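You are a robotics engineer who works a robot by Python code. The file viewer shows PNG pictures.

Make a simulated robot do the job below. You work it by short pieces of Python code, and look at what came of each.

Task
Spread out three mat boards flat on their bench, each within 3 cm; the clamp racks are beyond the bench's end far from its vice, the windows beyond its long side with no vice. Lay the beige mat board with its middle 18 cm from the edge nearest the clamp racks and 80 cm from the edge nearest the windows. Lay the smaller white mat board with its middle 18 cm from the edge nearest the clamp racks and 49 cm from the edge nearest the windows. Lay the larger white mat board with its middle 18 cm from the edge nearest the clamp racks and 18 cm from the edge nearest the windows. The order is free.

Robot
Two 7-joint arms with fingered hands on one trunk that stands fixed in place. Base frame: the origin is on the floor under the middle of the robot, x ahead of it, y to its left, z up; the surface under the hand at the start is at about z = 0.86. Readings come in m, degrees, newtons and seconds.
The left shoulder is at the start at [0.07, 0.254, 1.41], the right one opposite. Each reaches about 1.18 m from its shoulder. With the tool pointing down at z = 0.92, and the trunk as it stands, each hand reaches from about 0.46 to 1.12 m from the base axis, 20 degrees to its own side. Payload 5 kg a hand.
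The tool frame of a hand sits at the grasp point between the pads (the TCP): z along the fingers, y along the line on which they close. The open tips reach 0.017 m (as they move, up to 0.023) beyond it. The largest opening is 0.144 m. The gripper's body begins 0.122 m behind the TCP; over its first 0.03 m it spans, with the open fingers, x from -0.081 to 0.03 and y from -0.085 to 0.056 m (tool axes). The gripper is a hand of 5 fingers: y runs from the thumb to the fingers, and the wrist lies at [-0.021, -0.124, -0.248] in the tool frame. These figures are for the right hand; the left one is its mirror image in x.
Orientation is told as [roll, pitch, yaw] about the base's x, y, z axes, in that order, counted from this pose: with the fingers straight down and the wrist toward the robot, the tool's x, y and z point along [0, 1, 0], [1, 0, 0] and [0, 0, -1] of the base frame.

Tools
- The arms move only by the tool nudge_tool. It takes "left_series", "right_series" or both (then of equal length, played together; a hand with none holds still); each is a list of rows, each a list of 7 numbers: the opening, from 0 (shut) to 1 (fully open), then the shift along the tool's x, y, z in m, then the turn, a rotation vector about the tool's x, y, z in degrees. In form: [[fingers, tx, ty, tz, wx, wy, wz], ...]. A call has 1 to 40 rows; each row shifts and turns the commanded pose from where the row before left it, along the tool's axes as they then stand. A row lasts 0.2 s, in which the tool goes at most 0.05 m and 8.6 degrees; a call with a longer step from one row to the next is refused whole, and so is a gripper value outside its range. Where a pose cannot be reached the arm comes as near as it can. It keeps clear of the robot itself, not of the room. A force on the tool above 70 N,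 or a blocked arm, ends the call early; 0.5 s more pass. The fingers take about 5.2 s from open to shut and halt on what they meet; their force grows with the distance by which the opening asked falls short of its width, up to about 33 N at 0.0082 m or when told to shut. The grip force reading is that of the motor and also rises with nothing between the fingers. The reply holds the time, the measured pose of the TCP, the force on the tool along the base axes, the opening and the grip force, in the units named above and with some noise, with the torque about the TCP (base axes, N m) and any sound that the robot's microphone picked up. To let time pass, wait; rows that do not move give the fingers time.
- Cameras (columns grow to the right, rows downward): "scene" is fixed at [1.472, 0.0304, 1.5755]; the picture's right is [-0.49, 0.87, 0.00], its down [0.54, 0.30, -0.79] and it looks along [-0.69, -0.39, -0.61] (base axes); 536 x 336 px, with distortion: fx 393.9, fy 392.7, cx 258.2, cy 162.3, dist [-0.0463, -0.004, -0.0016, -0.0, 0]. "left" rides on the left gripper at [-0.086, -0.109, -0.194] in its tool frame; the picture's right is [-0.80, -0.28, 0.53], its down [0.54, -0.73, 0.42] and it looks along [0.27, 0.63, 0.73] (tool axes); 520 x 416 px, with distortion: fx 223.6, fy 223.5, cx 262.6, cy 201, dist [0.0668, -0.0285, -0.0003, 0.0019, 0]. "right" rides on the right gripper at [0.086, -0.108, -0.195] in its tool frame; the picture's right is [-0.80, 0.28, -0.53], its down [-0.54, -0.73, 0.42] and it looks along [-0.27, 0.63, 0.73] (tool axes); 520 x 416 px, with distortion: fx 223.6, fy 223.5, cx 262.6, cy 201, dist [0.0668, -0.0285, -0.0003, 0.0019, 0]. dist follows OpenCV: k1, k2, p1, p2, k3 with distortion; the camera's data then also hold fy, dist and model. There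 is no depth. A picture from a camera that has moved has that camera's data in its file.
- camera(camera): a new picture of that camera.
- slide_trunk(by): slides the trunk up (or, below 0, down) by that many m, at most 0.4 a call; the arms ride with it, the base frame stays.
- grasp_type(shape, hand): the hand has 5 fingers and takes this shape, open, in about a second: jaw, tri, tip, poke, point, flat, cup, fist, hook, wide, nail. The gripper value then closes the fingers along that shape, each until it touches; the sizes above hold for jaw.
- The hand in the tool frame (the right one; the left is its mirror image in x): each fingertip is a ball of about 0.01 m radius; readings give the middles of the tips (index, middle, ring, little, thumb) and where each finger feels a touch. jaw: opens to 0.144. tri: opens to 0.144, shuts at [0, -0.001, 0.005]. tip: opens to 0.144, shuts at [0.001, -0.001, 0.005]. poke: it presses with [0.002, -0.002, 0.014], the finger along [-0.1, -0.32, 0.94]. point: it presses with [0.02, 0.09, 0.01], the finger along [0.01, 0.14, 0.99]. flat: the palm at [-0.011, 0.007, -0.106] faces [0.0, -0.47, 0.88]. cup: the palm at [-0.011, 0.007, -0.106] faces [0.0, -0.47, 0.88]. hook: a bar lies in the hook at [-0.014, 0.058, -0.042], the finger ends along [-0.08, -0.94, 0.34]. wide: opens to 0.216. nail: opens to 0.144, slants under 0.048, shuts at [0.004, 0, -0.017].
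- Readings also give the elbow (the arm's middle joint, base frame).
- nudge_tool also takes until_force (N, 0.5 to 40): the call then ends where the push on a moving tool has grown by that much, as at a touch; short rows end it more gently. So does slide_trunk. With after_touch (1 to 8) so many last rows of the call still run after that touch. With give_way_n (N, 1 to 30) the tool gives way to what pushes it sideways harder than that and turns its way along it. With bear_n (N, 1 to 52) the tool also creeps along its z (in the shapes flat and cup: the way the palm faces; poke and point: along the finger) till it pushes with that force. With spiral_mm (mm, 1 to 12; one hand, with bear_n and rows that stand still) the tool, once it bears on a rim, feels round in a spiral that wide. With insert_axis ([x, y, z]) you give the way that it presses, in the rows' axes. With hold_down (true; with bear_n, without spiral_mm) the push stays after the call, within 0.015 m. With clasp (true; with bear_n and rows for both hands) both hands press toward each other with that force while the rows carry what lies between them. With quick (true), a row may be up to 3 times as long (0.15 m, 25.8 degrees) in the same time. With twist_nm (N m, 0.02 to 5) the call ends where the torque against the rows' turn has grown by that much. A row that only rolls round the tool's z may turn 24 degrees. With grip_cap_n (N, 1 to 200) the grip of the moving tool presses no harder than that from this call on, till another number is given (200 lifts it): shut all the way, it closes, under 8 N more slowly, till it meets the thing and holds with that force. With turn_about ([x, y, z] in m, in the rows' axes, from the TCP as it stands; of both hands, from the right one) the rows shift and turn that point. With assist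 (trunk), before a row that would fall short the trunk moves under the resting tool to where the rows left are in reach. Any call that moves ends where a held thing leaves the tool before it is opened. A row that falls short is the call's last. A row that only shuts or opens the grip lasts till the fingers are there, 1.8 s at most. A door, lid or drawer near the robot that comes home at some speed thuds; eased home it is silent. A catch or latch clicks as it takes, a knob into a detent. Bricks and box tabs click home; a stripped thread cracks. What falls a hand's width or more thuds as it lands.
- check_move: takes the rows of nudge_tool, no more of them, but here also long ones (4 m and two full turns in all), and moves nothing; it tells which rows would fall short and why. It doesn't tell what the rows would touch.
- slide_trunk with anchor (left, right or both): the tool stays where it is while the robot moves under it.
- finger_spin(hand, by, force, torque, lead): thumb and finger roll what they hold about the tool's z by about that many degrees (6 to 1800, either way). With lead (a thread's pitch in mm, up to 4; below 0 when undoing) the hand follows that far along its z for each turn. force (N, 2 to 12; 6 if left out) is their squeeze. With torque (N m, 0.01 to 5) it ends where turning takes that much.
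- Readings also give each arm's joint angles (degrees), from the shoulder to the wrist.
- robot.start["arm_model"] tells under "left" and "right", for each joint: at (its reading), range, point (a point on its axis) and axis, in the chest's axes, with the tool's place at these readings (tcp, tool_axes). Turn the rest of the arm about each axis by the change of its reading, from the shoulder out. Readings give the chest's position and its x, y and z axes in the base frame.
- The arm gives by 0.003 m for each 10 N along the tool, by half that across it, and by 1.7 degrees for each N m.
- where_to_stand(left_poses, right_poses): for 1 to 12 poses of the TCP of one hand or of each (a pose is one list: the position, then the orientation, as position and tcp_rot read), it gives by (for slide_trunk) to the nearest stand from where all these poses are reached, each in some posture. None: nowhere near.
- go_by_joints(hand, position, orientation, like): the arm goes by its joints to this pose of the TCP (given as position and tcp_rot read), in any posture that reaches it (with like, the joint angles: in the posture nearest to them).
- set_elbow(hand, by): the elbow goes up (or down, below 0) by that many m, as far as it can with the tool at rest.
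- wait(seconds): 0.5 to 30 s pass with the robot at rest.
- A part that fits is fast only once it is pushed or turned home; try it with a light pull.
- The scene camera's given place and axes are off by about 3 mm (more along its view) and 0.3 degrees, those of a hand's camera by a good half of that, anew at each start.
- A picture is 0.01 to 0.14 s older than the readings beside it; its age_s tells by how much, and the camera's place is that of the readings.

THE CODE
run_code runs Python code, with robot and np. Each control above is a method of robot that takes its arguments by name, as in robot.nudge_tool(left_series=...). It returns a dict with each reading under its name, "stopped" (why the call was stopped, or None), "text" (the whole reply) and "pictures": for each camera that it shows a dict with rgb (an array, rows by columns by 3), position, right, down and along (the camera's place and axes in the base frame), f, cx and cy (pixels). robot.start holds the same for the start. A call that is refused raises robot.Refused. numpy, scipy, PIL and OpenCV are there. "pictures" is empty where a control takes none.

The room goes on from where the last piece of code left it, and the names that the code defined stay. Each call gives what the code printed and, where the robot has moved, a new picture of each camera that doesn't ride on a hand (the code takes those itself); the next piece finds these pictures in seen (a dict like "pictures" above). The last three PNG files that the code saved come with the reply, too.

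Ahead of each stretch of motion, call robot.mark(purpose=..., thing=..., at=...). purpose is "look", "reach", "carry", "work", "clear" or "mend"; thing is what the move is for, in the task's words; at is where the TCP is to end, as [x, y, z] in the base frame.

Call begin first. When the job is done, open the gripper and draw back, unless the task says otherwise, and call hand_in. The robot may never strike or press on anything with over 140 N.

Request:
begin()

```text
The code runs in /workdir/runs/start0.
t: 0.0
left_position: [0.8328, -0.0092, 1.2019]
left_tcp_rot: [0.1, 0.1, 0.1]
left_ft_force: [-0.1, -0.7, -0.3]
left_torque: [0.0, 0.04, 0.0]
left_gripper_width: 0.1435
left_grip_force: 0.1
left_shape: jaw
left_fingertips: [[-0.0094, 0.0807, 0.0048], [0.0163, 0.0824, 0.0056], [0.039, 0.083, 0.0007], [0.0612, 0.0805, -0.0261], [-0.0004, -0.0829, 0.003]]
left_joint angles: [56.4, 2.7, -34.2, 91.6, 13.4, -105.8, 35.9]
left_elbow: [0.4757, 0.2587, 1.175]
right_position: [0.4484, -0.4642, 1.0997]
right_tcp_rot: [0.1, 0.1, 0.1]
right_ft_force: [0.6, 0.0, 0.8]
right_torque: [0.02, 0.02, -0.01]
right_gripper_width: 0.1436
right_grip_force: 0.1
right_shape: jaw
right_fingertips: [[0.0093, 0.0817, 0.0047], [-0.0158, 0.0818, 0.0061], [-0.0385, 0.0837, -0.0006], [-0.0615, 0.0794, -0.0262], [0.0003, -0.0828, 0.0026]]
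right_joint angles: [15.9, 120.0, -45.1, 144.5, 37.9, -30.7, 78.0]
right_elbow: [0.0368, -0.6695, 1.6207]
trunk travel left (down, up): [-0.507, 0.433]
chest position: [0.0069, -0.003, 1.4096]
chest axes: [[1.0, 0.0004, -0.0046], [-0.0004, 1.0, 0.0024], [0.0046, -0.0024, 1.0]]
at 0 s; pictures: scene
```

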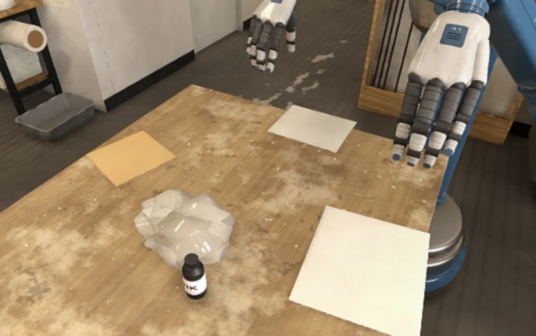

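```python
from PIL import Image
import cv2
print(robot.start.keys())
print(robot.start['text'])
print(robot.start['arm_model'])
P={}
for c in ['scene','left','right']:
    r=robot.camera(camera=c)
    p=r['pictures'][c]; P[c]=p
    print(c,{k:v for k,v in p.items() if k!='rgb'})
    im=Image.fromarray(p['rgb']); im=im.resize((im.width*2,im.height*2),Image.LANCZOS); im.save(f'{c}.png')
```

```text
dict_keys(['stopped', 'text', 't', 'left_position', 'left_tcp_rot', 'left_ft_force', 'left_torque', 'left_gripper_width', 'left_grip_force', 'left_shape', 'left_fingertips', 'left_joint angles', 'left_elbow', 'right_position', 'right_tcp_rot', 'right_ft_force', 'right_torque', 'right_gripper_width', 'right_grip_force', 'right_shape', 'right_fingertips', 'right_joint angles', 'right_elbow', 'trunk travel left (down, up)', 'chest position', 'chest axes', 'pictures', 'arm_model'])
t: 0.0
left_position: [0.8328, -0.0092, 1.2019]
left_tcp_rot: [0.1, 0.1, 0.1]
left_ft_force: [-0.1, -0.7, -0.3]
left_torque: [0.0, 0.04, 0.0]
left_gripper_width: 0.1435
left_grip_force: 0.1
left_shape: jaw
left_fingertips: [[-0.0094, 0.0807, 0.0048], [0.0163, 0.0824, 0.0056], [0.039, 0.083, 0.0007], [0.0612, 0.0805, -0.0261], [-0.0004, -0.0829, 0.003]]
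left_joint angles: [56.4, 2.7, -34.2, 91.6, 13.4, -105.8, 35.9]
left_elbow: [0.4757, 0.2587, 1.175]
right_position: [0.4484, -0.4642, 1.0997]
right_tcp_rot: [0.1, 0.1, 0.1]
right_ft_force: [0.6, 0.0, 0.8]
right_torque: [0.02, 0.02, -0.01]
right_gripper_width: 0.1436
right_grip_force: 0.1
right_shape: jaw
right_fingertips: [[0.0093, 0.0817, 0.0047], [-0.0158, 0.0818, 0.0061], [-0.0385, 0.0837, -0.0006], [-0.0615, 0.0794, -0.0262], [0.0003, -0.0828, 0.0026]]
right_joint angles: [15.9, 120.0, -45.1, 144.5, 37.9, -30.7, 78.0]
right_elbow: [0.0368, -0.6695, 1.6207]
trunk travel left (down, up): [-0.507, 0.433]
chest position: [0.0069, -0.003, 1.4096]
chest axes: [[1.0, 0.0004, -0.0046], [-0.0004, 1.0, 0.0024], [0.0046, -0.0024, 1.0]]
{'left': {'at': [56.37, 2.74, -34.2, 91.64, 13.35, -105.83, 35.88], 'range': [[-66.0, 170.0], [-23.0, 147.0], [-147.0, 147.0], [2.0, 144.0], [-164.0, 164.0], [-115.0, 115.0], [-172.0, 172.0]], 'point': [[0.0636, 0.1751, 0.0003], [0.0636, 0.2572, 0.0001], [0.1807, 0.2637, -0.077], [0.4708, 0.2592, -0.2332], [0.5632, 0.1827, -0.1561], [0.6964, 0.018, 0.0474], [0.7298, 0.0178, 0.0037]], 'axis': [[0.0, -1.0, 0.0024], [0.55, 0.002, 0.8351], [-0.8342, -0.0465, 0.5495], [-0.2762, -0.8273, -0.4892], [-0.4533, 0.5609, -0.6927], [-0.4644, -0.812, -0.3536], [-0.6083, 0.0023, 0.7937]], 'slides': [False, False, False, False, False, False, False], 'tcp': [0.8227, -0.0041, -0.1997], 'tool_axes': [[-0.0009, 1.0, -0.0036], [1.0, 0.0009, 0.0082], [0.0082, -0.0036, -1.0]]}, 'right': {'at': [15.89, 120.0, -45.07, 144.48, 37.89, -30.66, 77.99], 'range': [[-66.0, 170.0], [-23.0, 147.0], [-147.0, 147.0], [2.0, 144.0], [-164.0, 164.0], [-115.0, 115.0], [-172.0, 172.0]], 'point': [[0.0636, -0.1682, 0.0011], [0.0636, -0.2503, 0.0013], [0.044, -0.3717, 0.0691], [0.0283, -0.6675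, 0.2133], [0.1336, -0.6265, 0.1262], [0.3117, -0.4803, -0.0559], [0.3451, -0.4804, -0.0996]], 'axis': [[0.0, -1.0, 0.0024], [-0.9605, -0.0007, -0.2781], [-0.1391, -0.8649, 0.4824], [0.51, 0.355, 0.7835], [0.6064, 0.4977, -0.6202], [0.7772, -0.2058, 0.5947], [0.6074, -0.0016, -0.7944]], 'slides': [False, False, False, False, False, False, False], 'tcp': [0.4378, -0.4596, -0.3033], 'tool_axes': [[-0.0009, 1.0, -0.0027], [1.0, 0.0009, 0.0071], [0.0071, -0.0027, -1.0]]}}
scene {'position': array([1.472 , 0.0304, 1.5755]), 'right': array([-0.4877,  0.873 ,  0.    ]), 'down': array([ 0.5355,  0.2992, -0.7898]), 'along': array([-0.6894, -0.3852, -0.6134]), 'f': 393.9, 'cx': 258.2, 'cy': 162.3, 'fy': 392.7, 'dist': array([-0.0463, -0.004 , -0.0016, -0.    ,  0.    ]), 'model': 'radial', 'age_s': 0.106}
left {'position': array([ 0.7257, -0.0967,  1.3964]), 'right': array([-0.2827, -0.7967, -0.5342]), 'down': array([-0.7269,  0.5414, -0.4227]), 'along': array([ 0.6259,  0.2689, -0.7321]), 'f': 223.6, 'cx': 262.6, 'cy': 201.0, 'fy': 223.5, 'dist': array([ 0.0668, -0.0285, -0.0003,  0.0019,  0.    ]), 'model': 'radial', 'age_s': 0.131}
right {'position': array([ 0.3407, -0.3785,  1.2953]), 'right': array([ 0.2868, -0.7969,  0.5315]), 'down': array([-0.7254, -0.5432, -0.4228]), 'along': array([ 0.6257, -0.2643, -0.7339]), 'f': 223.6, 'cx': 262.6, 'cy': 201.0, 'fy': 223.5, 'dist': array([ 0.0668, -0.0285, -0.0003,  0.0019,  0.    ]), 'model': 'radial', 'age_s': 0.119}
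at 0 s; pictures: scene.png, left.png, right.png
```

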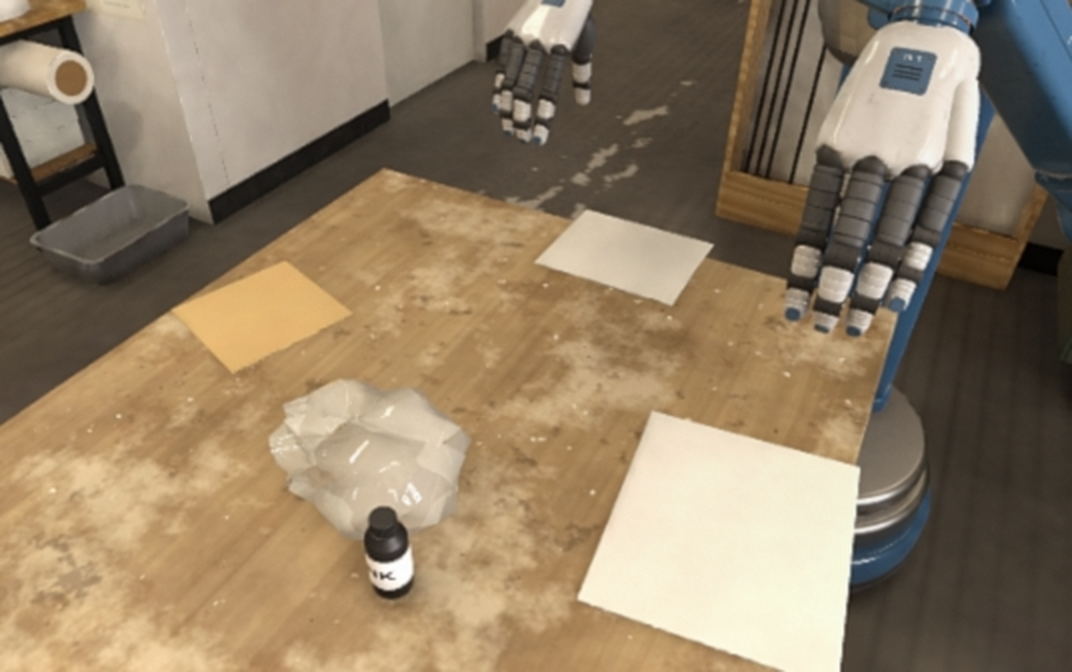

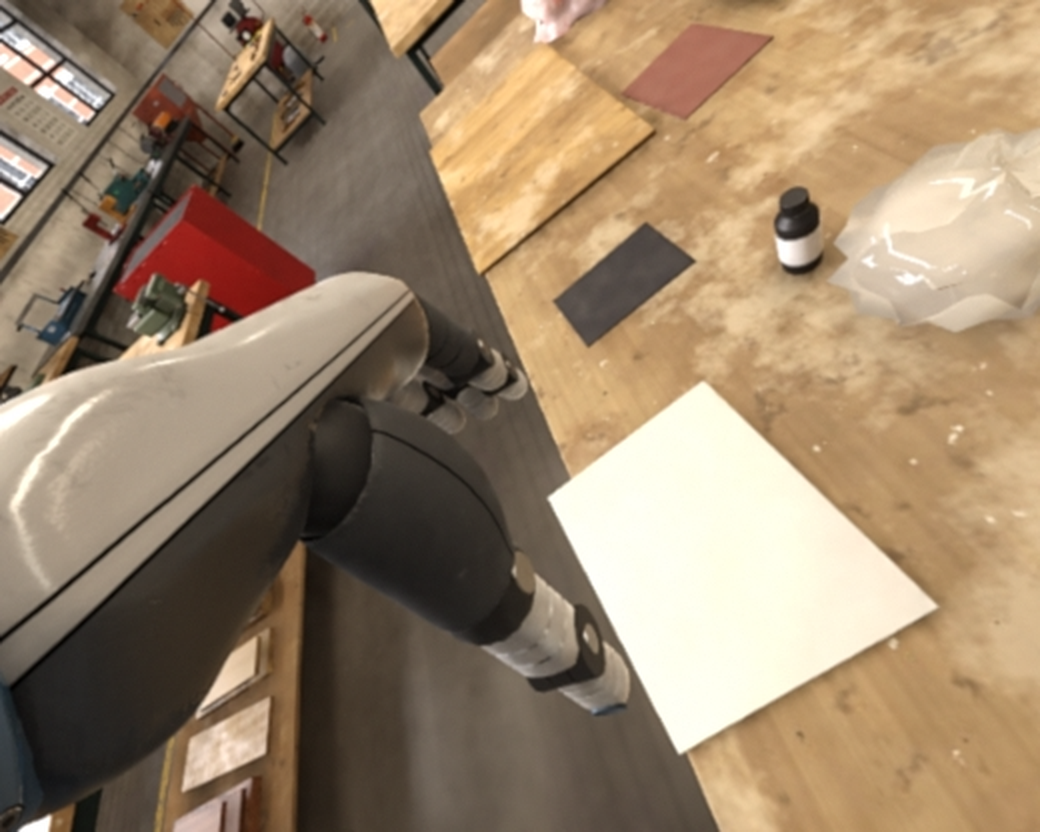

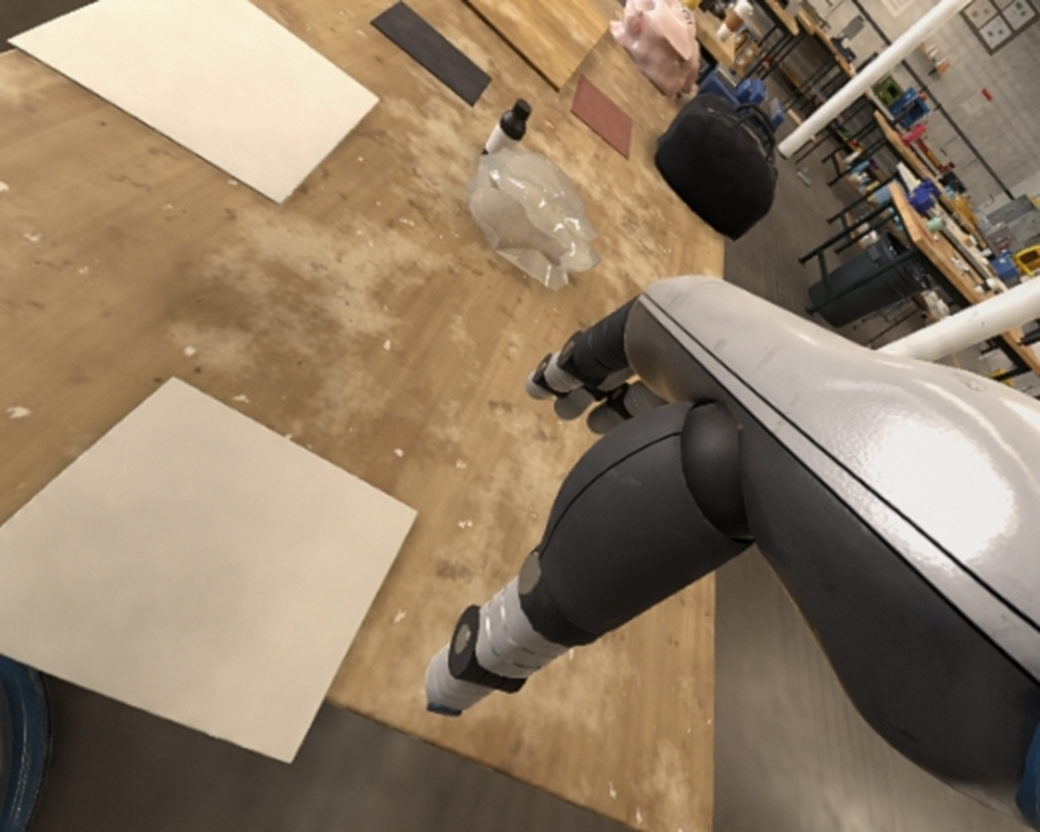

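```python
def Kof(p): return np.array([[p['f'],0,p['cx']],[0,p['fy'],p['cy']],[0,0,1.]])
def Rof(p): return np.array([p['right'],p['down'],p['along']])
def proj(p,X):
    X=np.asarray(X,float).reshape(-1,3)
    c=(X-p['position'])@Rof(p).T
    x=c[:,0]/c[:,2]; y=c[:,1]/c[:,2]
    k1,k2,p1,p2,k3=p['dist']; r2=x*x+y*y
    d=1+k1*r2+k2*r2**2+k3*r2**3
    xd=x*d+2*p1*x*y+p2*(r2+2*x*x); yd=y*d+p1*(r2+2*y*y)+2*p2*x*y
    u=p['f']*xd+p['cx']; v=p['fy']*yd+p['cy']
    bad=(c[:,2]<=0.01)|(r2>3.2)
    u[bad]=-1e4; v[bad]=-1e4
    return np.stack([u,v],1)
def ray(p,uv):
    uv=np.asarray(uv,float).reshape(-1,1,2)
    n=cv2.undistortPointsIter(uv,Kof(p),np.array(p['dist']),None,None,(cv2.TERM_CRITERIA_COUNT|cv2.TERM_CRITERIA_EPS,100,1e-9)).reshape(-1,2)
    d=np.c_[n,np.ones(len(n))]@Rof(p)
    return d/np.linalg.norm(d,axis=1)[:,None]
def hit(p,uv,z=0.86):
    d=ray(p,uv); t=(z-p['position'][2])/d[:,2]
    return p['position']+d*t[:,None]
def tri(obs):
    A=np.zeros((3,3));b=np.zeros(3)
    for p,uv in obs:
        d=ray(p,uv)[0]; M=np.eye(3)-np.outer(d,d); A+=M; b+=M@p['position']
    X=np.linalg.solve(A,b)
    return X,[np.round(proj(p,X)[0]-np.array(uv),1) for p,uv in obs]
def ortho(p,xr=(0.1,1.5),yr=(-0.9,0.5),s=700,z=0.86,grid=True):
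    H=int((xr[1]-xr[0])*s);W=int((yr[1]-yr[0])*s)
    xs=xr[1]-(np.arange(H)+.5)/s; ys=yr[1]-(np.arange(W)+.5)/s
    X,Y=np.meshgrid(xs,ys,indexing='ij')
    uv=proj(p,np.c_[X.ravel(),Y.ravel(),np.full(X.size,z)]).astype(np.float32).reshape(H,W,2)
    im=cv2.remap(p['rgb'],uv[...,0],uv[...,1],cv2.INTER_CUBIC)
    if grid:
        ov=im.copy()
        for x in np.arange(np.ceil(xr[0]*10)/10,xr[1],0.1):
            r=int((xr[1]-x)*s); cv2.line(ov,(0,r),(W,r),(0,255,255),1); cv2.putText(im,f'{x:.1f}',(2,r-2),0,0.45,(0,255,0),1);cv2.putText(ov,f'{x:.1f}',(2,r-2),0,0.45,(0,255,0),1)
        for y in np.arange(np.ceil(yr[0]*10)/10,yr[1],0.1):
            c=int((yr[1]-y)*s); cv2.line(ov,(c,0),(c,H),(0,255,255),1); cv2.putText(im,f'{y:.1f}',(c+2,12),0,0.45,(0,255,0),1);cv2.putText(ov,f'{y:.1f}',(c+2,12),0,0.45,(0,255,0),1)
        im=cv2.addWeighted(im,.7,ov,.3,0)
    return im
for c in P: Image.fromarray(ortho(P[c])).save(f'o_{c}.png')
h=lambda u,v:((u+.5)/2-.5,(v+.5)/2-.5)
S,L,R=P['scene'],P['left'],P['right']
print(tri([(S,h(653,411)),(L,h(938,606)),(R,h(280,203))]))
print(tri([(S,h(579,598)),(L,h(703,381)),(R,h(379,100))]))
print(tri([(S,h(859,467)),(L,h(681,753)),(R,h(8,40))]))
print(tri([(S,h(672,304)),(R,h(173,377))]))
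print(tri([(S,h(536,262)),(R,h(417,512))]))
```

```text
(array([ 0.74707121, -0.17271644,  0.86542497]), [array([0.3, 0.3]), array([0.5, 0.5]), array([ 0.5, -0.1])])
(array([ 1.04103099, -0.13728962,  0.86431478]), [array([0.2, 0.6]), array([0.7, 0.4]), array([ 0.3, -0.6])])
(array([0.71643136, 0.08124477, 0.86528185]), [array([ 0.6, -0. ]), array([0.2, 0.3]), array([0.9, 0.4])])
(array([ 0.51204943, -0.23390114,  0.86528544]), [array([ 0.3, -0. ]), array([0.7, 0.2])])
(array([ 0.51035539, -0.47019758,  0.86482177]), [array([0.2, 0.1]), array([0.4, 0. ])])
at 0 s; pictures: o_scene.png, o_left.png, o_right.png
```

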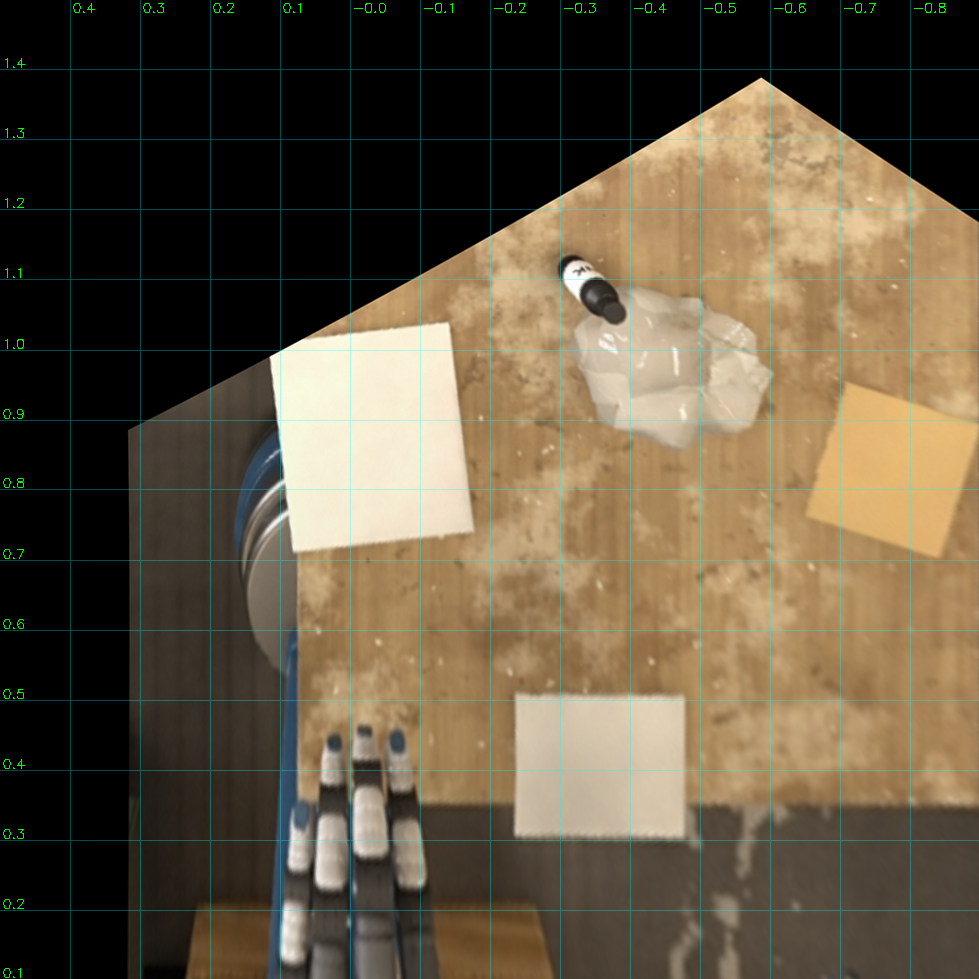

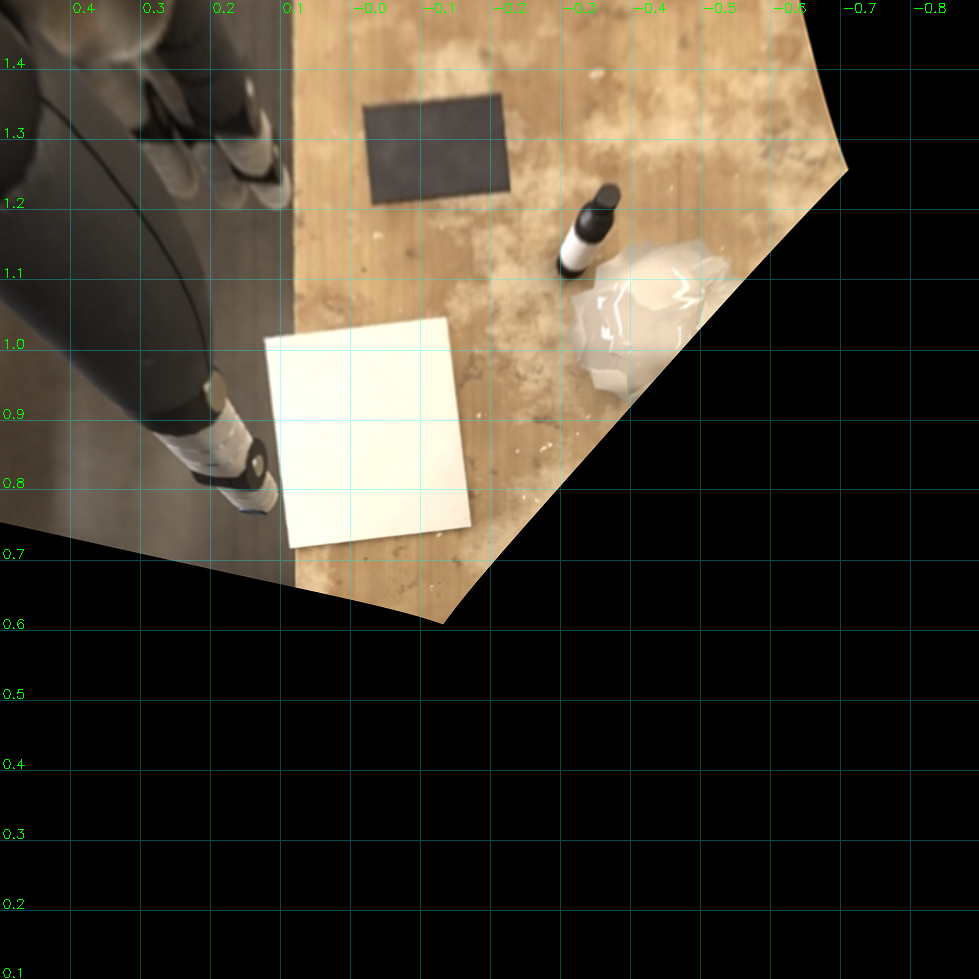

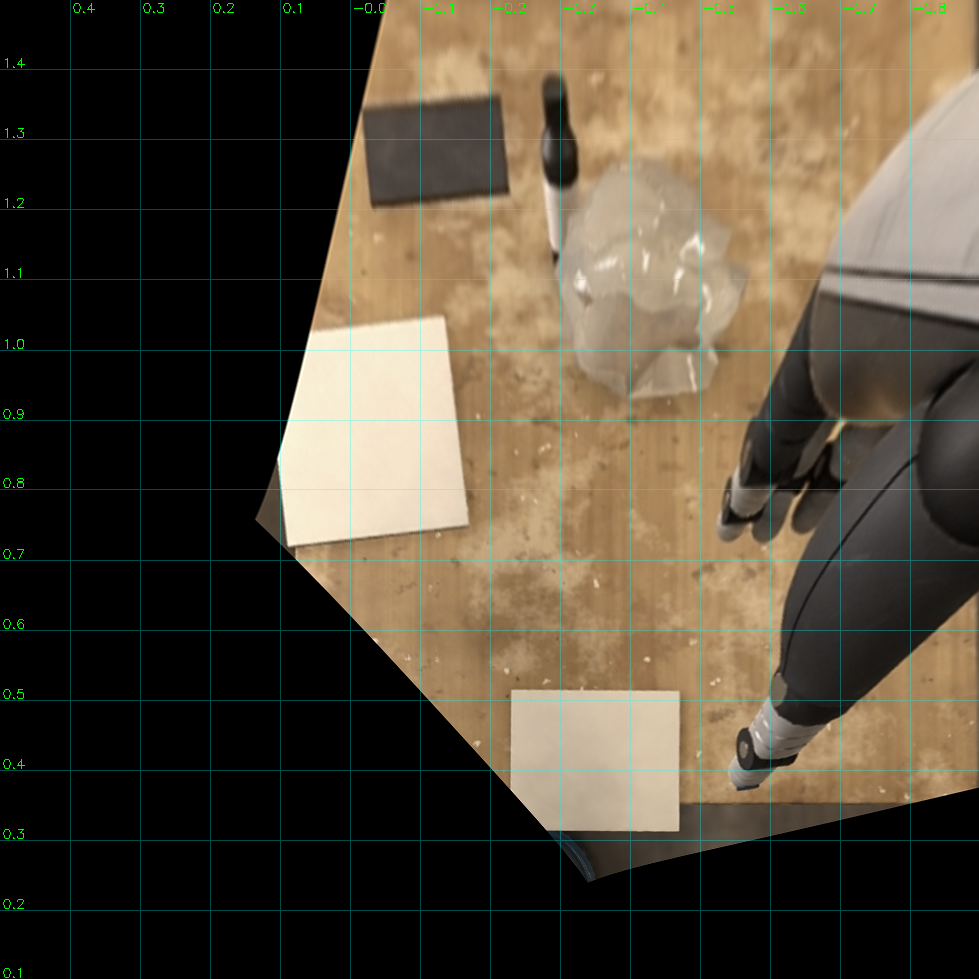

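```python
Image.fromarray(ortho(S,xr=(0.2,1.2),yr=(-1.05,0.2),s=900,z=0.864)).save('a.png')
a=ortho(L,xr=(0.2,3.0),yr=(-1.2,0.3),s=380,z=0.862);b=ortho(R,xr=(0.2,3.0),yr=(-1.2,0.3),s=380,z=0.862)
Image.fromarray(np.hstack([a,b])).save('b.png')
Image.fromarray(R['rgb'][0:180,260:520]).resize((1300,900),Image.LANCZOS).save('c.png')
# surface specks
for xy in [(0.558,-0.424),(0.667,-0.352),(0.905,-0.182),(0.862,-0.278),(0.438,-0.18),(0.527,-0.28)]:
    # photometric height
    best=[]
    for z in np.arange(0.852,0.872,0.001):
        A=ortho(S,(xy[0]-.04,xy[0]+.0401),(xy[1]-.04,xy[1]+.0401),1000,z,False).mean(2);B=ortho(R,(xy[0]-.04,xy[0]+.0401),(xy[1]-.04,xy[1]+.0401),1000,z,False).mean(2)
        best.append((np.corrcoef(A.ravel(),B.ravel())[0,1],z))
    print(xy,max(best))
```

```text
(0.558, -0.424) (np.float64(0.5720339700988006), np.float64(0.863))
(0.667, -0.352) (np.float64(0.8393477983981215), np.float64(0.862))
(0.905, -0.182) (np.float64(0.9742200609724935), np.float64(0.87))
(0.862, -0.278) (np.float64(0.8625445089260539), np.float64(0.862))
(0.438, -0.18) (np.float64(-0.16883917254070968), np.float64(0.865))
(0.527, -0.28) (np.float64(0.966866410995391), np.float64(0.864))
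at 0 s; pictures: a.png, b.png, c.png
```

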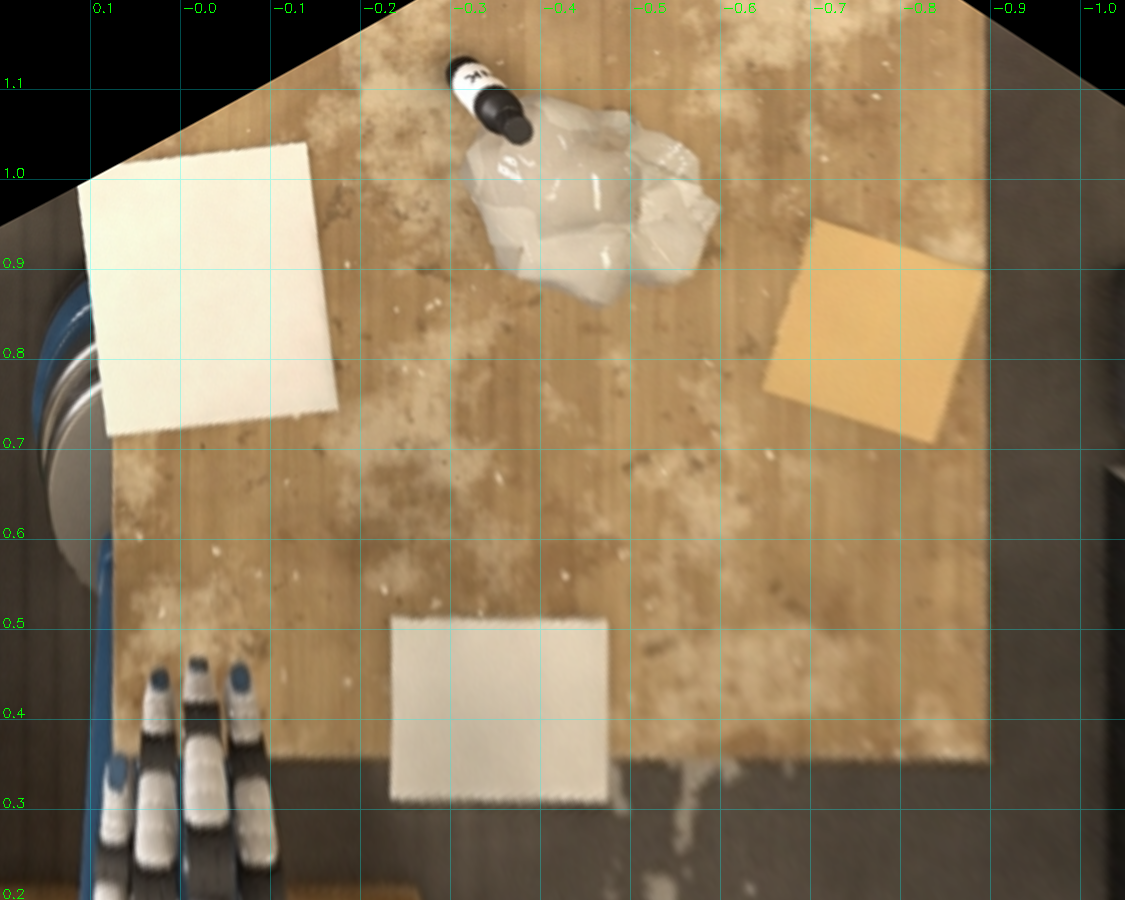

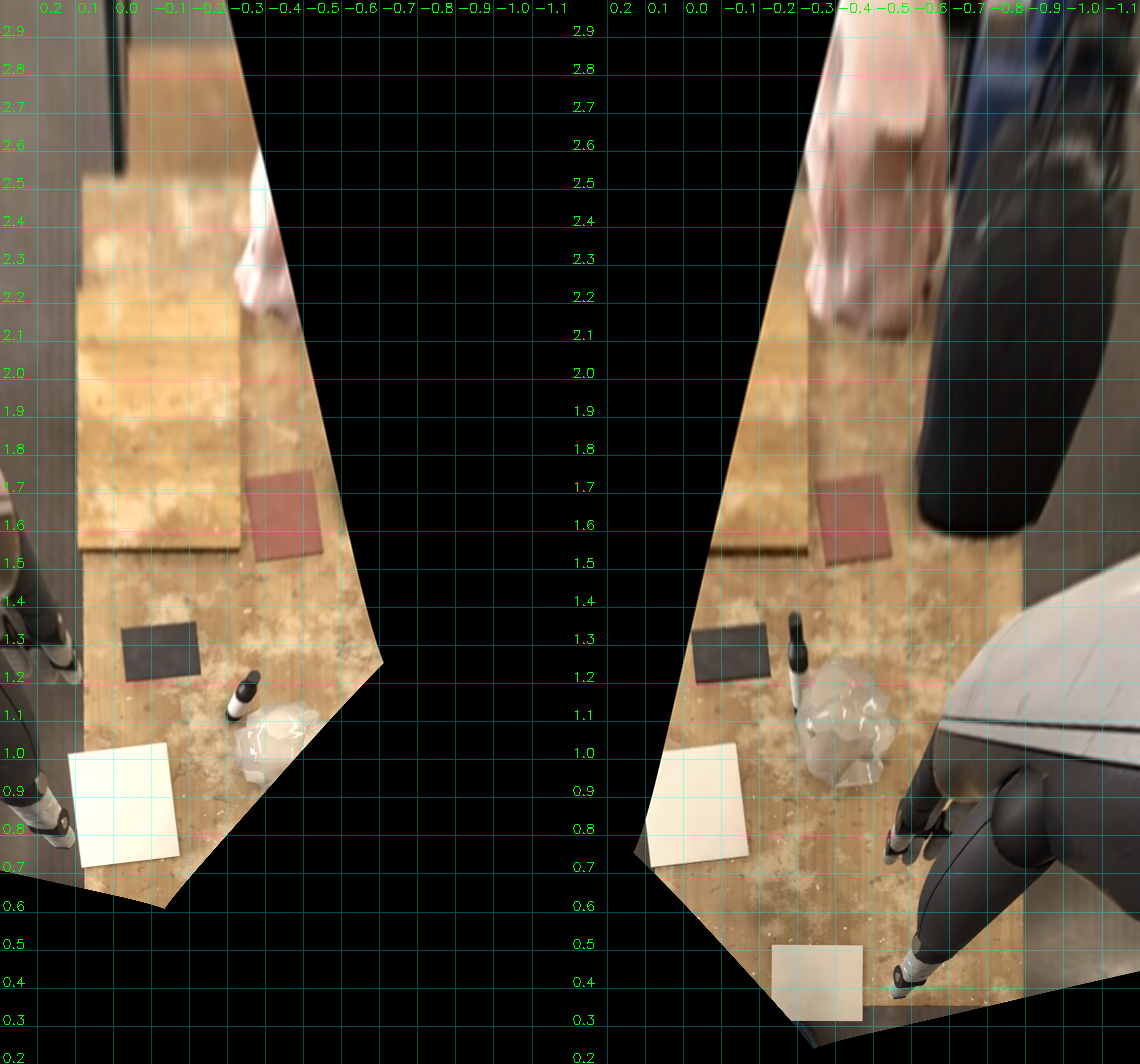

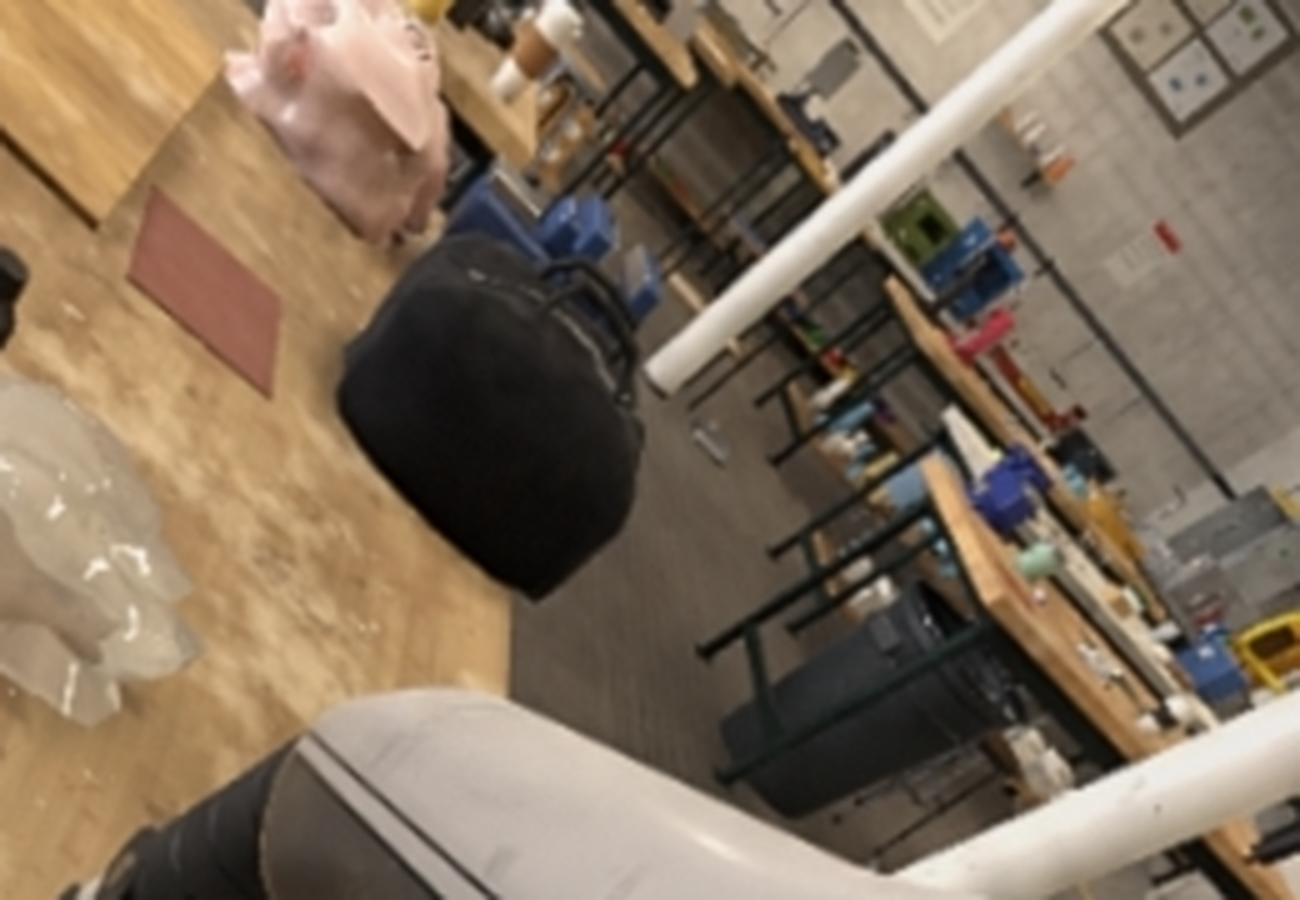

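```python
from scipy.spatial.transform import Rotation as Ro, Slerp
from scipy.optimize import minimize
from scipy.ndimage import map_coordinates
R0=np.array([[0,1,0],[1,0,0],[0,0,-1.]]).T
def Rm(rpy): return Ro.from_euler('xyz',rpy,degrees=True).as_matrix()@R0
def rows_from(p,Rc,poses):
    rows=[];p=np.array(p,float)
    for g,q,Rq in poses:
        q=np.array(q,float)
        rows.append([float(g)]+list(map(float,Rc.T@(q-p)))+list(map(float,Ro.from_matrix(Rc.T@Rq).as_rotvec(degrees=True))))
        p,Rc=q,Rq
    return rows
st=robot.start
def cur(hand,s=None):
    s=s or st
    return np.array(s[hand+'_position']),Rm(s[hand+'_tcp_rot'])
def corners(q):
    c,s=np.cos(np.radians(q[2])),np.sin(np.radians(q[2]))
    return np.array([[q[0]+c*a*q[3]/2-s*b*q[4]/2,q[1]+s*a*q[3]/2+c*b*q[4]/2] for a,b in [(1,1),(-1,1),(-1,-1),(1,-1)]])
def edge_pts(p,a,b,z,w=0.015,n=30):
    a=np.array(a);b=np.array(b);d=(b-a)/np.linalg.norm(b-a);nn=np.array([d[1],-d[0]])
    out=[]
    offs=np.linspace(-w,w,61)
    for t in np.linspace(.1,.9,n):
        X=a+(b-a)*t+offs[:,None]*nn
        uv=proj(p,np.c_[X,np.full(len(X),z)])
        if uv.min()<1 or uv[:,0].max()>p['rgb'].shape[1]-2 or uv[:,1].max()>p['rgb'].shape[0]-2: continue
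        v=np.stack([map_coordinates(p['rgb'][...,k].astype(float),[uv[:,1],uv[:,0]],order=1) for k in range(3)],1)
        from scipy.ndimage import gaussian_filter1d
        g=np.linalg.norm(gaussian_filter1d(v,3,axis=0,order=1),axis=1)
        out.append(X[np.argmax(g)])
    return np.array(out).reshape(-1,2)
def fit(p,q,z=0.865,w=0.015,free=False):
    from scipy.optimize import least_squares
    C=corners(q);E=[edge_pts(p,C[i],C[(i+1)%4],z,w) for i in range(4)]
    def res(x):
        C=corners(x if free else list(x)+list(q[3:]));r=[]
        for i in range(4):
            d=C[(i+1)%4]-C[i];d/=np.linalg.norm(d);r+=list((E[i]-C[i])@np.array([d[1],-d[0]]))
        return np.array(r)
    o=least_squares(res,q if free else q[:3],loss='cauchy',f_scale=0.0015)
    return np.round(o.x,4),[len(e) for e in E],round(float(np.mean(abs(o.fun)<0.002)),2)
B={'large':[.879,-.028,7,.3,.26],'small':[.411,-.353,0,.2,.24],'beige':[.831,-.771,-17,.2,.2]}
for k in B:
    for c in P:
        try: print(k,c,fit(P[c],B[k],free=True))
        except Exception as e: print(k,c,'-')
for c,a,b in [('scene',(.355,-.5),(.355,-.88)),('scene',(.355,-.11),(.355,-.22)),('right',(.355,-.49),(.355,-.72)),('scene',(.4,.077),(.7,.077)),('left',(1.05,.077),(1.5,.077)),('left',(.67,.077),(.715,.077))]:
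    print(c,np.median(edge_pts(P[c],a,b,0.8625),0))
def chk(hand,L_):
    p,Rc=cur(hand)
    r=robot.check_move(**{hand+'_series':rows_from(p,Rc,[(0.55,q,Rm(o)) for q,o in L_])})
    print(r['text'])
chk('right',[((.44,-.36,.885),(0,0,0)),((.564,-.42,.885),(0,0,0)),((.58,-.45,.94),(0,0,0)),((.81,-.76,.93),(0,0,-20)),((.81,-.76,.885),(0,0,-20)),((.515,-.712,.885),(0,0,-20)),((.50,-.70,1.05),(0,0,-20))])
chk('left',[((.86,-.03,.885),(0,0,0)),((.516,-.105,.885),(0,0,0)),((.516,0.05,1.05),(0,0,0))])
chk('left',[((.86,-.03,.885),(0,0,-20)),((.516,-.105,.885),(0,0,-20)),((.516,0.05,1.05),(0,0,-20))])
```

```text
large scene (array([ 0.8793, -0.0296,  6.7395,  0.2988,  0.2581]), [30, 30, 30, 19], 0.98)
large left (array([ 0.8806, -0.0263,  6.8237,  0.2994,  0.2594]), [30, 30, 30, 30], 1.0)
large right (array([ 0.8778, -0.027 ,  6.7474,  0.2967,  0.2579]), [7, 30, 30, 22], 1.0)
small scene (array([ 0.4123, -0.3546, -0.3688,  0.2013,  0.2399]), [30, 30, 30, 30], 0.98)
numpy/_core/fromnumeric.py:3860: RuntimeWarning: Mean of empty slice.
  return _methods._mean(a, axis=axis, dtype=dtype,
numpy/_core/_methods.py:144: RuntimeWarning: invalid value encountered in scalar divide
  ret = ret.dtype.type(ret / rcount)
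small left (array([ 0.411, -0.353,  0.   ,  0.2  ,  0.24 ]), [0, 0, 0, 0], nan)
small right (array([ 0.4126, -0.3504, -0.3866,  0.1986,  0.238 ]), [19, 23, 30, 30], 1.0)
beige scene (array([  0.8321,  -0.7703, -17.8024,   0.1982,   0.2014]), [30, 30, 30, 30], 0.88)
beige left (array([  0.831,  -0.771, -17.   ,   0.2  ,   0.2  ]), [0, 0, 0, 0], nan)
beige right (array([  0.8341,  -0.7691, -15.8469,   0.1985,   0.2113]), [30, 30, 30, 30], 0.2)
scene [ 0.354 -0.69 ]
scene [ 0.35575 -0.165  ]
right [ 0.3535 -0.605 ]
scene [0.55  0.075]
left [1.275  0.0795]
left [0.6925 0.0775]
right hand would fall short: row 1 (row 1: joint 4 at its end (1 is at the shoulder); short by 0.215 m and 0.0 degrees; another posture of the arm reaches the last pose; with assist the robot looks for a place from which the rows are in reach)
right fingertips at the last pose, as now bent (base frame): [[0.577, -0.719, 1.046], [0.569, -0.743, 1.045], [0.562, -0.765, 1.051], [0.552, -0.785, 1.077], [0.42, -0.671, 1.048]]
every row is in reach
left fingertips at the last pose, as now bent (base frame): [[0.597, 0.041, 1.046], [0.598, 0.066, 1.045], [0.599, 0.089, 1.051], [0.596, 0.111, 1.076], [0.433, 0.051, 1.047]]
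every row is in reach
left fingertips at the last pose, as now bent (base frame): [[0.589, 0.014, 1.046], [0.598, 0.037, 1.045], [0.607, 0.059, 1.051], [0.612, 0.08, 1.077], [0.438, 0.079, 1.047]]
at 0 s; pictures: scene
```

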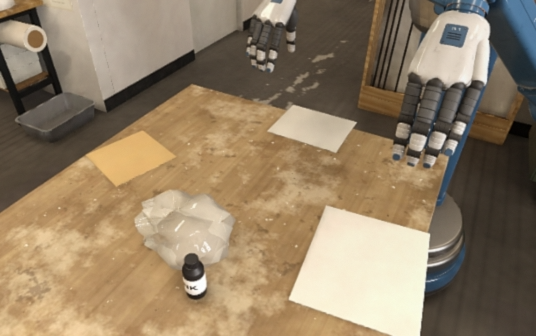

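```python
from math import comb
EX,EY=0.354,0.077
T={'large':np.array([EX+.18,EY-.18]),'small':np.array([EX+.18,EY-.49]),'beige':np.array([EX+.18,EY-.80])}
B={'large':[.8795,-.028,6.8,.299,.259],'small':[.4124,-.3525,-.4,.2,.239],'beige':[.832,-.769,-17.8,.2,.2]}
def path(p0,Ra,ctrl,Rb,n,g):
    pts=np.array([p0]+[np.array(c,float) for c in ctrl]);m=len(pts)-1
    tt=np.linspace(0,1,400)
    C=sum(comb(m,i)*((1-tt)**(m-i)*tt**i)[:,None]*pts[i] for i in range(m+1))
    s=np.r_[0,np.cumsum(np.linalg.norm(np.diff(C,axis=0),axis=1))];s/=s[-1]
    u=np.arange(1,n+1)/n;u=np.clip((1-np.cos(np.pi*u))/2,0,1)
    sl=Slerp([0,1],Ro.from_matrix([Ra,Rb]))
    poses=[(g,[np.interp(x,s,C[:,k]) for k in range(3)],sl(x).as_matrix()) for x in u]
    return rows_from(p0,Ra,poses)
p,Rc=cur('right')
rows=path(p,Rc,[(.46,-.44,1.0),(.44,-.36,.98),(.44,-.355,.905)],Rm((0,0,0)),13,0.55)
rest=rows_from((.44,-.355,.905),Rm((0,0,0)),[(0.55,q,Rm(o)) for q,o in [((.44,-.355,.885),(0,0,0)),((.562,-.416,.885),(0,0,0)),((.58,-.45,.94),(0,0,0)),((.81,-.76,.93),(0,0,-20)),((.81,-.76,.885),(0,0,-20)),((.515,-.712,.885),(0,0,-20)),((.50,-.70,1.05),(0,0,-20))]])
print(robot.check_move(right_series=rows+rest)['text'])
```

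```text
every row is in reach
right fingertips at the last pose, as now bent (base frame): [[0.577, -0.719, 1.046], [0.57, -0.743, 1.045], [0.563, -0.765, 1.051], [0.552, -0.785, 1.077], [0.42, -0.671, 1.048]]
at 0 s; pictures: scene
```

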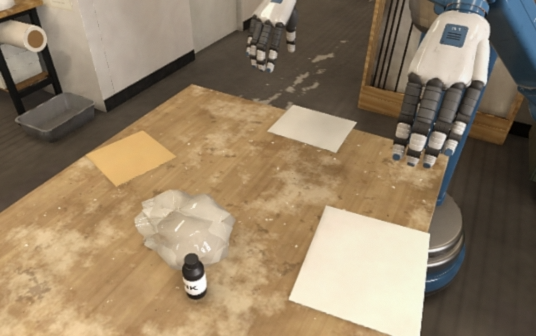

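```python
def tips(hand,s):
    p,Rc=cur(hand,s); return np.round(p+np.array(s[hand+'_fingertips'])@Rc.T,4)
robot.mark(purpose='reach',thing='smaller white mat board',at=[.437,-.353,.885])
rows=path(p,Rc,[(.46,-.44,1.0),(.437,-.355,.98),(.437,-.353,.902)],Rm((0,0,0)),13,0.55)
st=robot.nudge_tool(right_series=rows)
print(st['text']);print(tips('right',st))
r=robot.camera(camera='right')['pictures']['right']
Image.fromarray(r['rgb']).resize((1040,832),Image.LANCZOS).save('right.png')
```

```text
t: 3.7
left_position: [0.8323, -0.0091, 1.2016]
left_tcp_rot: [0.1, 0.1, 0.1]
left_ft_force: [-0.6, -0.2, -0.2]
left_torque: [-0.04, -0.01, 0.03]
left_gripper_width: 0.1435
left_grip_force: 0.1
left_shape: jaw
left_fingertips: [[-0.0094, 0.0807, 0.0048], [0.0163, 0.0824, 0.0056], [0.039, 0.083, 0.0007], [0.0612, 0.0805, -0.0261], [-0.0004, -0.0829, 0.003]]
left_joint angles: [56.4, 2.7, -34.2, 91.7, 13.3, -105.9, 35.9]
left_elbow: [0.4749, 0.2577, 1.175]
right_position: [0.4338, -0.3542, 0.9037]
right_tcp_rot: [0.2, 0.2, 0.1]
right_ft_force: [0.1, -0.1, 0.0]
right_torque: [-0.01, -0.02, -0.01]
right_gripper_width: 0.0796
right_grip_force: 0.0
right_shape: jaw
right_fingertips: [[0.0076, 0.0493, 0.0055], [-0.0169, 0.0505, 0.0054], [-0.039, 0.0506, -0.0008], [-0.0614, 0.0535, -0.017], [-0.0002, -0.0511, 0.004]]
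right_joint angles: [6.4, 82.7, -51.9, 141.1, 8.5, -57.7, 80.9]
right_elbow: [0.1024, -0.715, 1.3253]
right joints allow a turn about the tool's z of: [60.0, -40.0]
trunk travel left (down, up): [-0.507, 0.433]
chest position: [0.007, -0.0028, 1.4096]
chest axes: [[1.0, 0.0, -0.0046], [0.0, 1.0, 0.0023], [0.0046, -0.0023, 1.0]]
[[ 0.4831 -0.3465  0.8981]
 [ 0.4843 -0.371   0.8981]
 [ 0.4845 -0.3931  0.9042]
 [ 0.4875 -0.4156  0.9203]
 [ 0.3827 -0.3545  0.8999]]
at 4 s; pictures: scene, right.png
```

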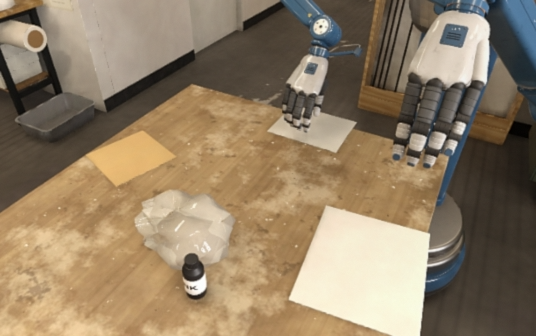

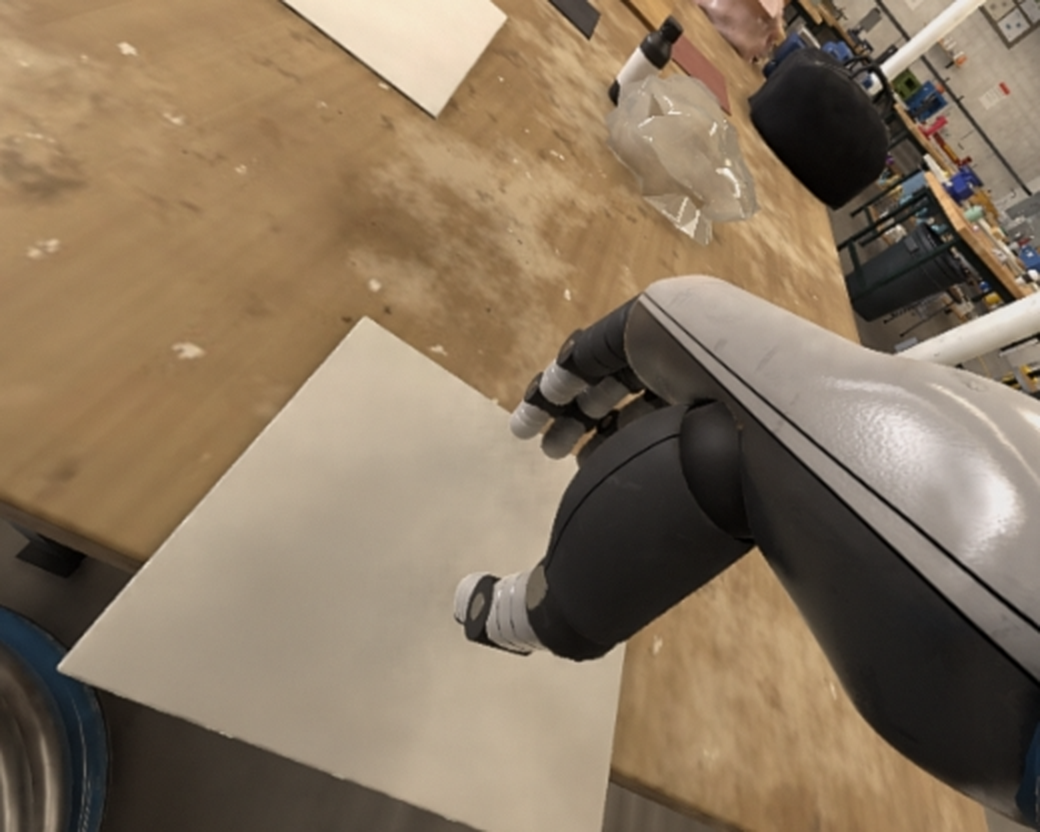

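```python
def show(hand,s):
    print('stopped:',s['stopped'])
    for l in s['text'].split('\n'):
        if not l.startswith(('left' if hand=='right' else 'right','chest','trunk')): print(l)
print(fit(r,B['small'],free=True))
st=robot.nudge_tool(right_series=[[.55,0,0,.005,0,0,0]]*3+[[.55,0,0,.002,0,0,0]]*8,until_force=3)
show('right',st);print(tips('right',st))
```

```text
(array([ 0.4118, -0.3489, -0.3437,  0.1969,  0.2362]), [30, 12, 29, 30], 0.72)
stopped: stopped in row 9 (right hand): the force on the tool changed by as much as was asked; the commanded pose now lies on the row's line, as far along as the tool got
t: 6.0
right_position: [0.4363, -0.3534, 0.8811]
right_tcp_rot: [0.2, 0.0, 0.1]
right_ft_force: [0.8, -1.0, 2.6]
right_torque: [-0.03, -0.11, -0.04]
right_gripper_width: 0.0791
right_grip_force: 0.1
right_shape: jaw
right_fingertips: [[0.0076, 0.0493, 0.0055], [-0.0169, 0.0505, 0.0054], [-0.039, 0.0506, -0.0008], [-0.0614, 0.0535, -0.017], [-0.0002, -0.0511, 0.004]]
right_touch: [-, [-0.0106, 0.0475, 0.0171], -, -, -]
right_joint angles: [5.2, 80.6, -52.6, 138.8, 6.0, -56.9, 81.0]
right_elbow: [0.0998, -0.7094, 1.3064]
right joints allow a turn about the tool's z of: [60.0, -40.0]
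stopped in row 9 (right hand): the force on the tool changed by as much as was asked; the commanded pose now lies on the row's line, as far along as the tool got
[[ 0.4856 -0.3457  0.8756]
 [ 0.4868 -0.3702  0.8756]
 [ 0.487  -0.3923  0.8818]
 [ 0.4899 -0.4148  0.8979]
 [ 0.3852 -0.3537  0.8771]]
at 6 s; pictures: scene
```

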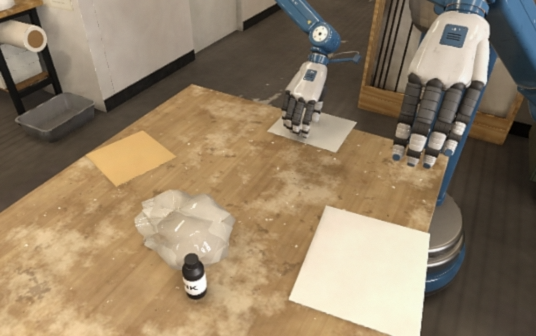

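```python
p,Rc=cur('right')
d=T['small']-np.array([.4122,-.351])
goal=p+np.r_[d,0]
robot.mark(purpose='carry',thing='smaller white mat board',at=list(map(float,goal)))
Rl=Rm((0.2,-0.9,0.1))
seat=path(p,Rc,[p+[0,0,-.001]],Rl,3,.55)
p1=p+[0,0,-.001]
rows=seat+path(p1,Rl,[p1+np.r_[d,0]],Rl,14,.55)
st=robot.nudge_tool(right_series=rows,bear_n=6)
show('right',st);print(goal)
def look(hand,k,guess,w=0.02):
    out={}
    for c in ['scene',hand]:
        q=robot.camera(camera=c)['pictures'][c];out[c]=q
        f=fit(q,list(guess)+B[k][3:],w=w); f=fit(q,list(f[0])+B[k][3:],w=0.008)
        print(c,f,'err',np.round(f[0][:2]-T[k],4))
    Image.fromarray(out[hand]['rgb']).resize((1040,832),Image.LANCZOS).save('hand.png')
    xr,yr,s=(0.25,1.15),(-1.0,0.2),850
    im=ortho(out['scene'],xr,yr,s,.864)
    for t in T.values(): cv2.circle(im,(int((yr[1]-t[1])*s),int((xr[1]-t[0])*s)),int(.03*s),(255,0,0),1)
    Image.fromarray(im).save('top.png')
    return out
o=look('right','small',[*T['small'],0])
```

```text
stopped: None
t: 9.9
right_position: [0.555, -0.4144, 0.8815]
right_tcp_rot: [0.1, 0.1, 0.1]
right_ft_force: [-2.4, -0.3, 6.0]
right_torque: [0.04, 0.46, 0.03]
right_gripper_width: 0.0788
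right_grip_force: 0.1
right_shape: jaw
right_fingertips: [[0.0077, 0.0498, 0.0049], [-0.0149, 0.0489, 0.0053], [-0.0384, 0.0506, 0.0002], [-0.0598, 0.0531, -0.0168], [-0.0007, -0.051, 0.0035]]
right_touch: [-, -, -, -, [0.004, -0.0568, 0.0161]]
right_joint angles: [15.0, 77.0, -48.8, 123.8, 24.4, -49.1, 64.4]
right_elbow: [0.128, -0.703, 1.2896]
right joints allow a turn about the tool's z of: [80.0, -30.0]
[ 0.5581 -0.4154  0.8811]
scene (array([ 0.5358, -0.4141,  0.3916]), [30, 30, 30, 30], 0.39) err [ 0.0018 -0.0011]
right (array([ 0.5361, -0.4217,  5.7788]), [30, 13, 30, 30], 0.35) err [ 0.0021 -0.0087]
at 10 s; pictures: scene, hand.png, top.png
```

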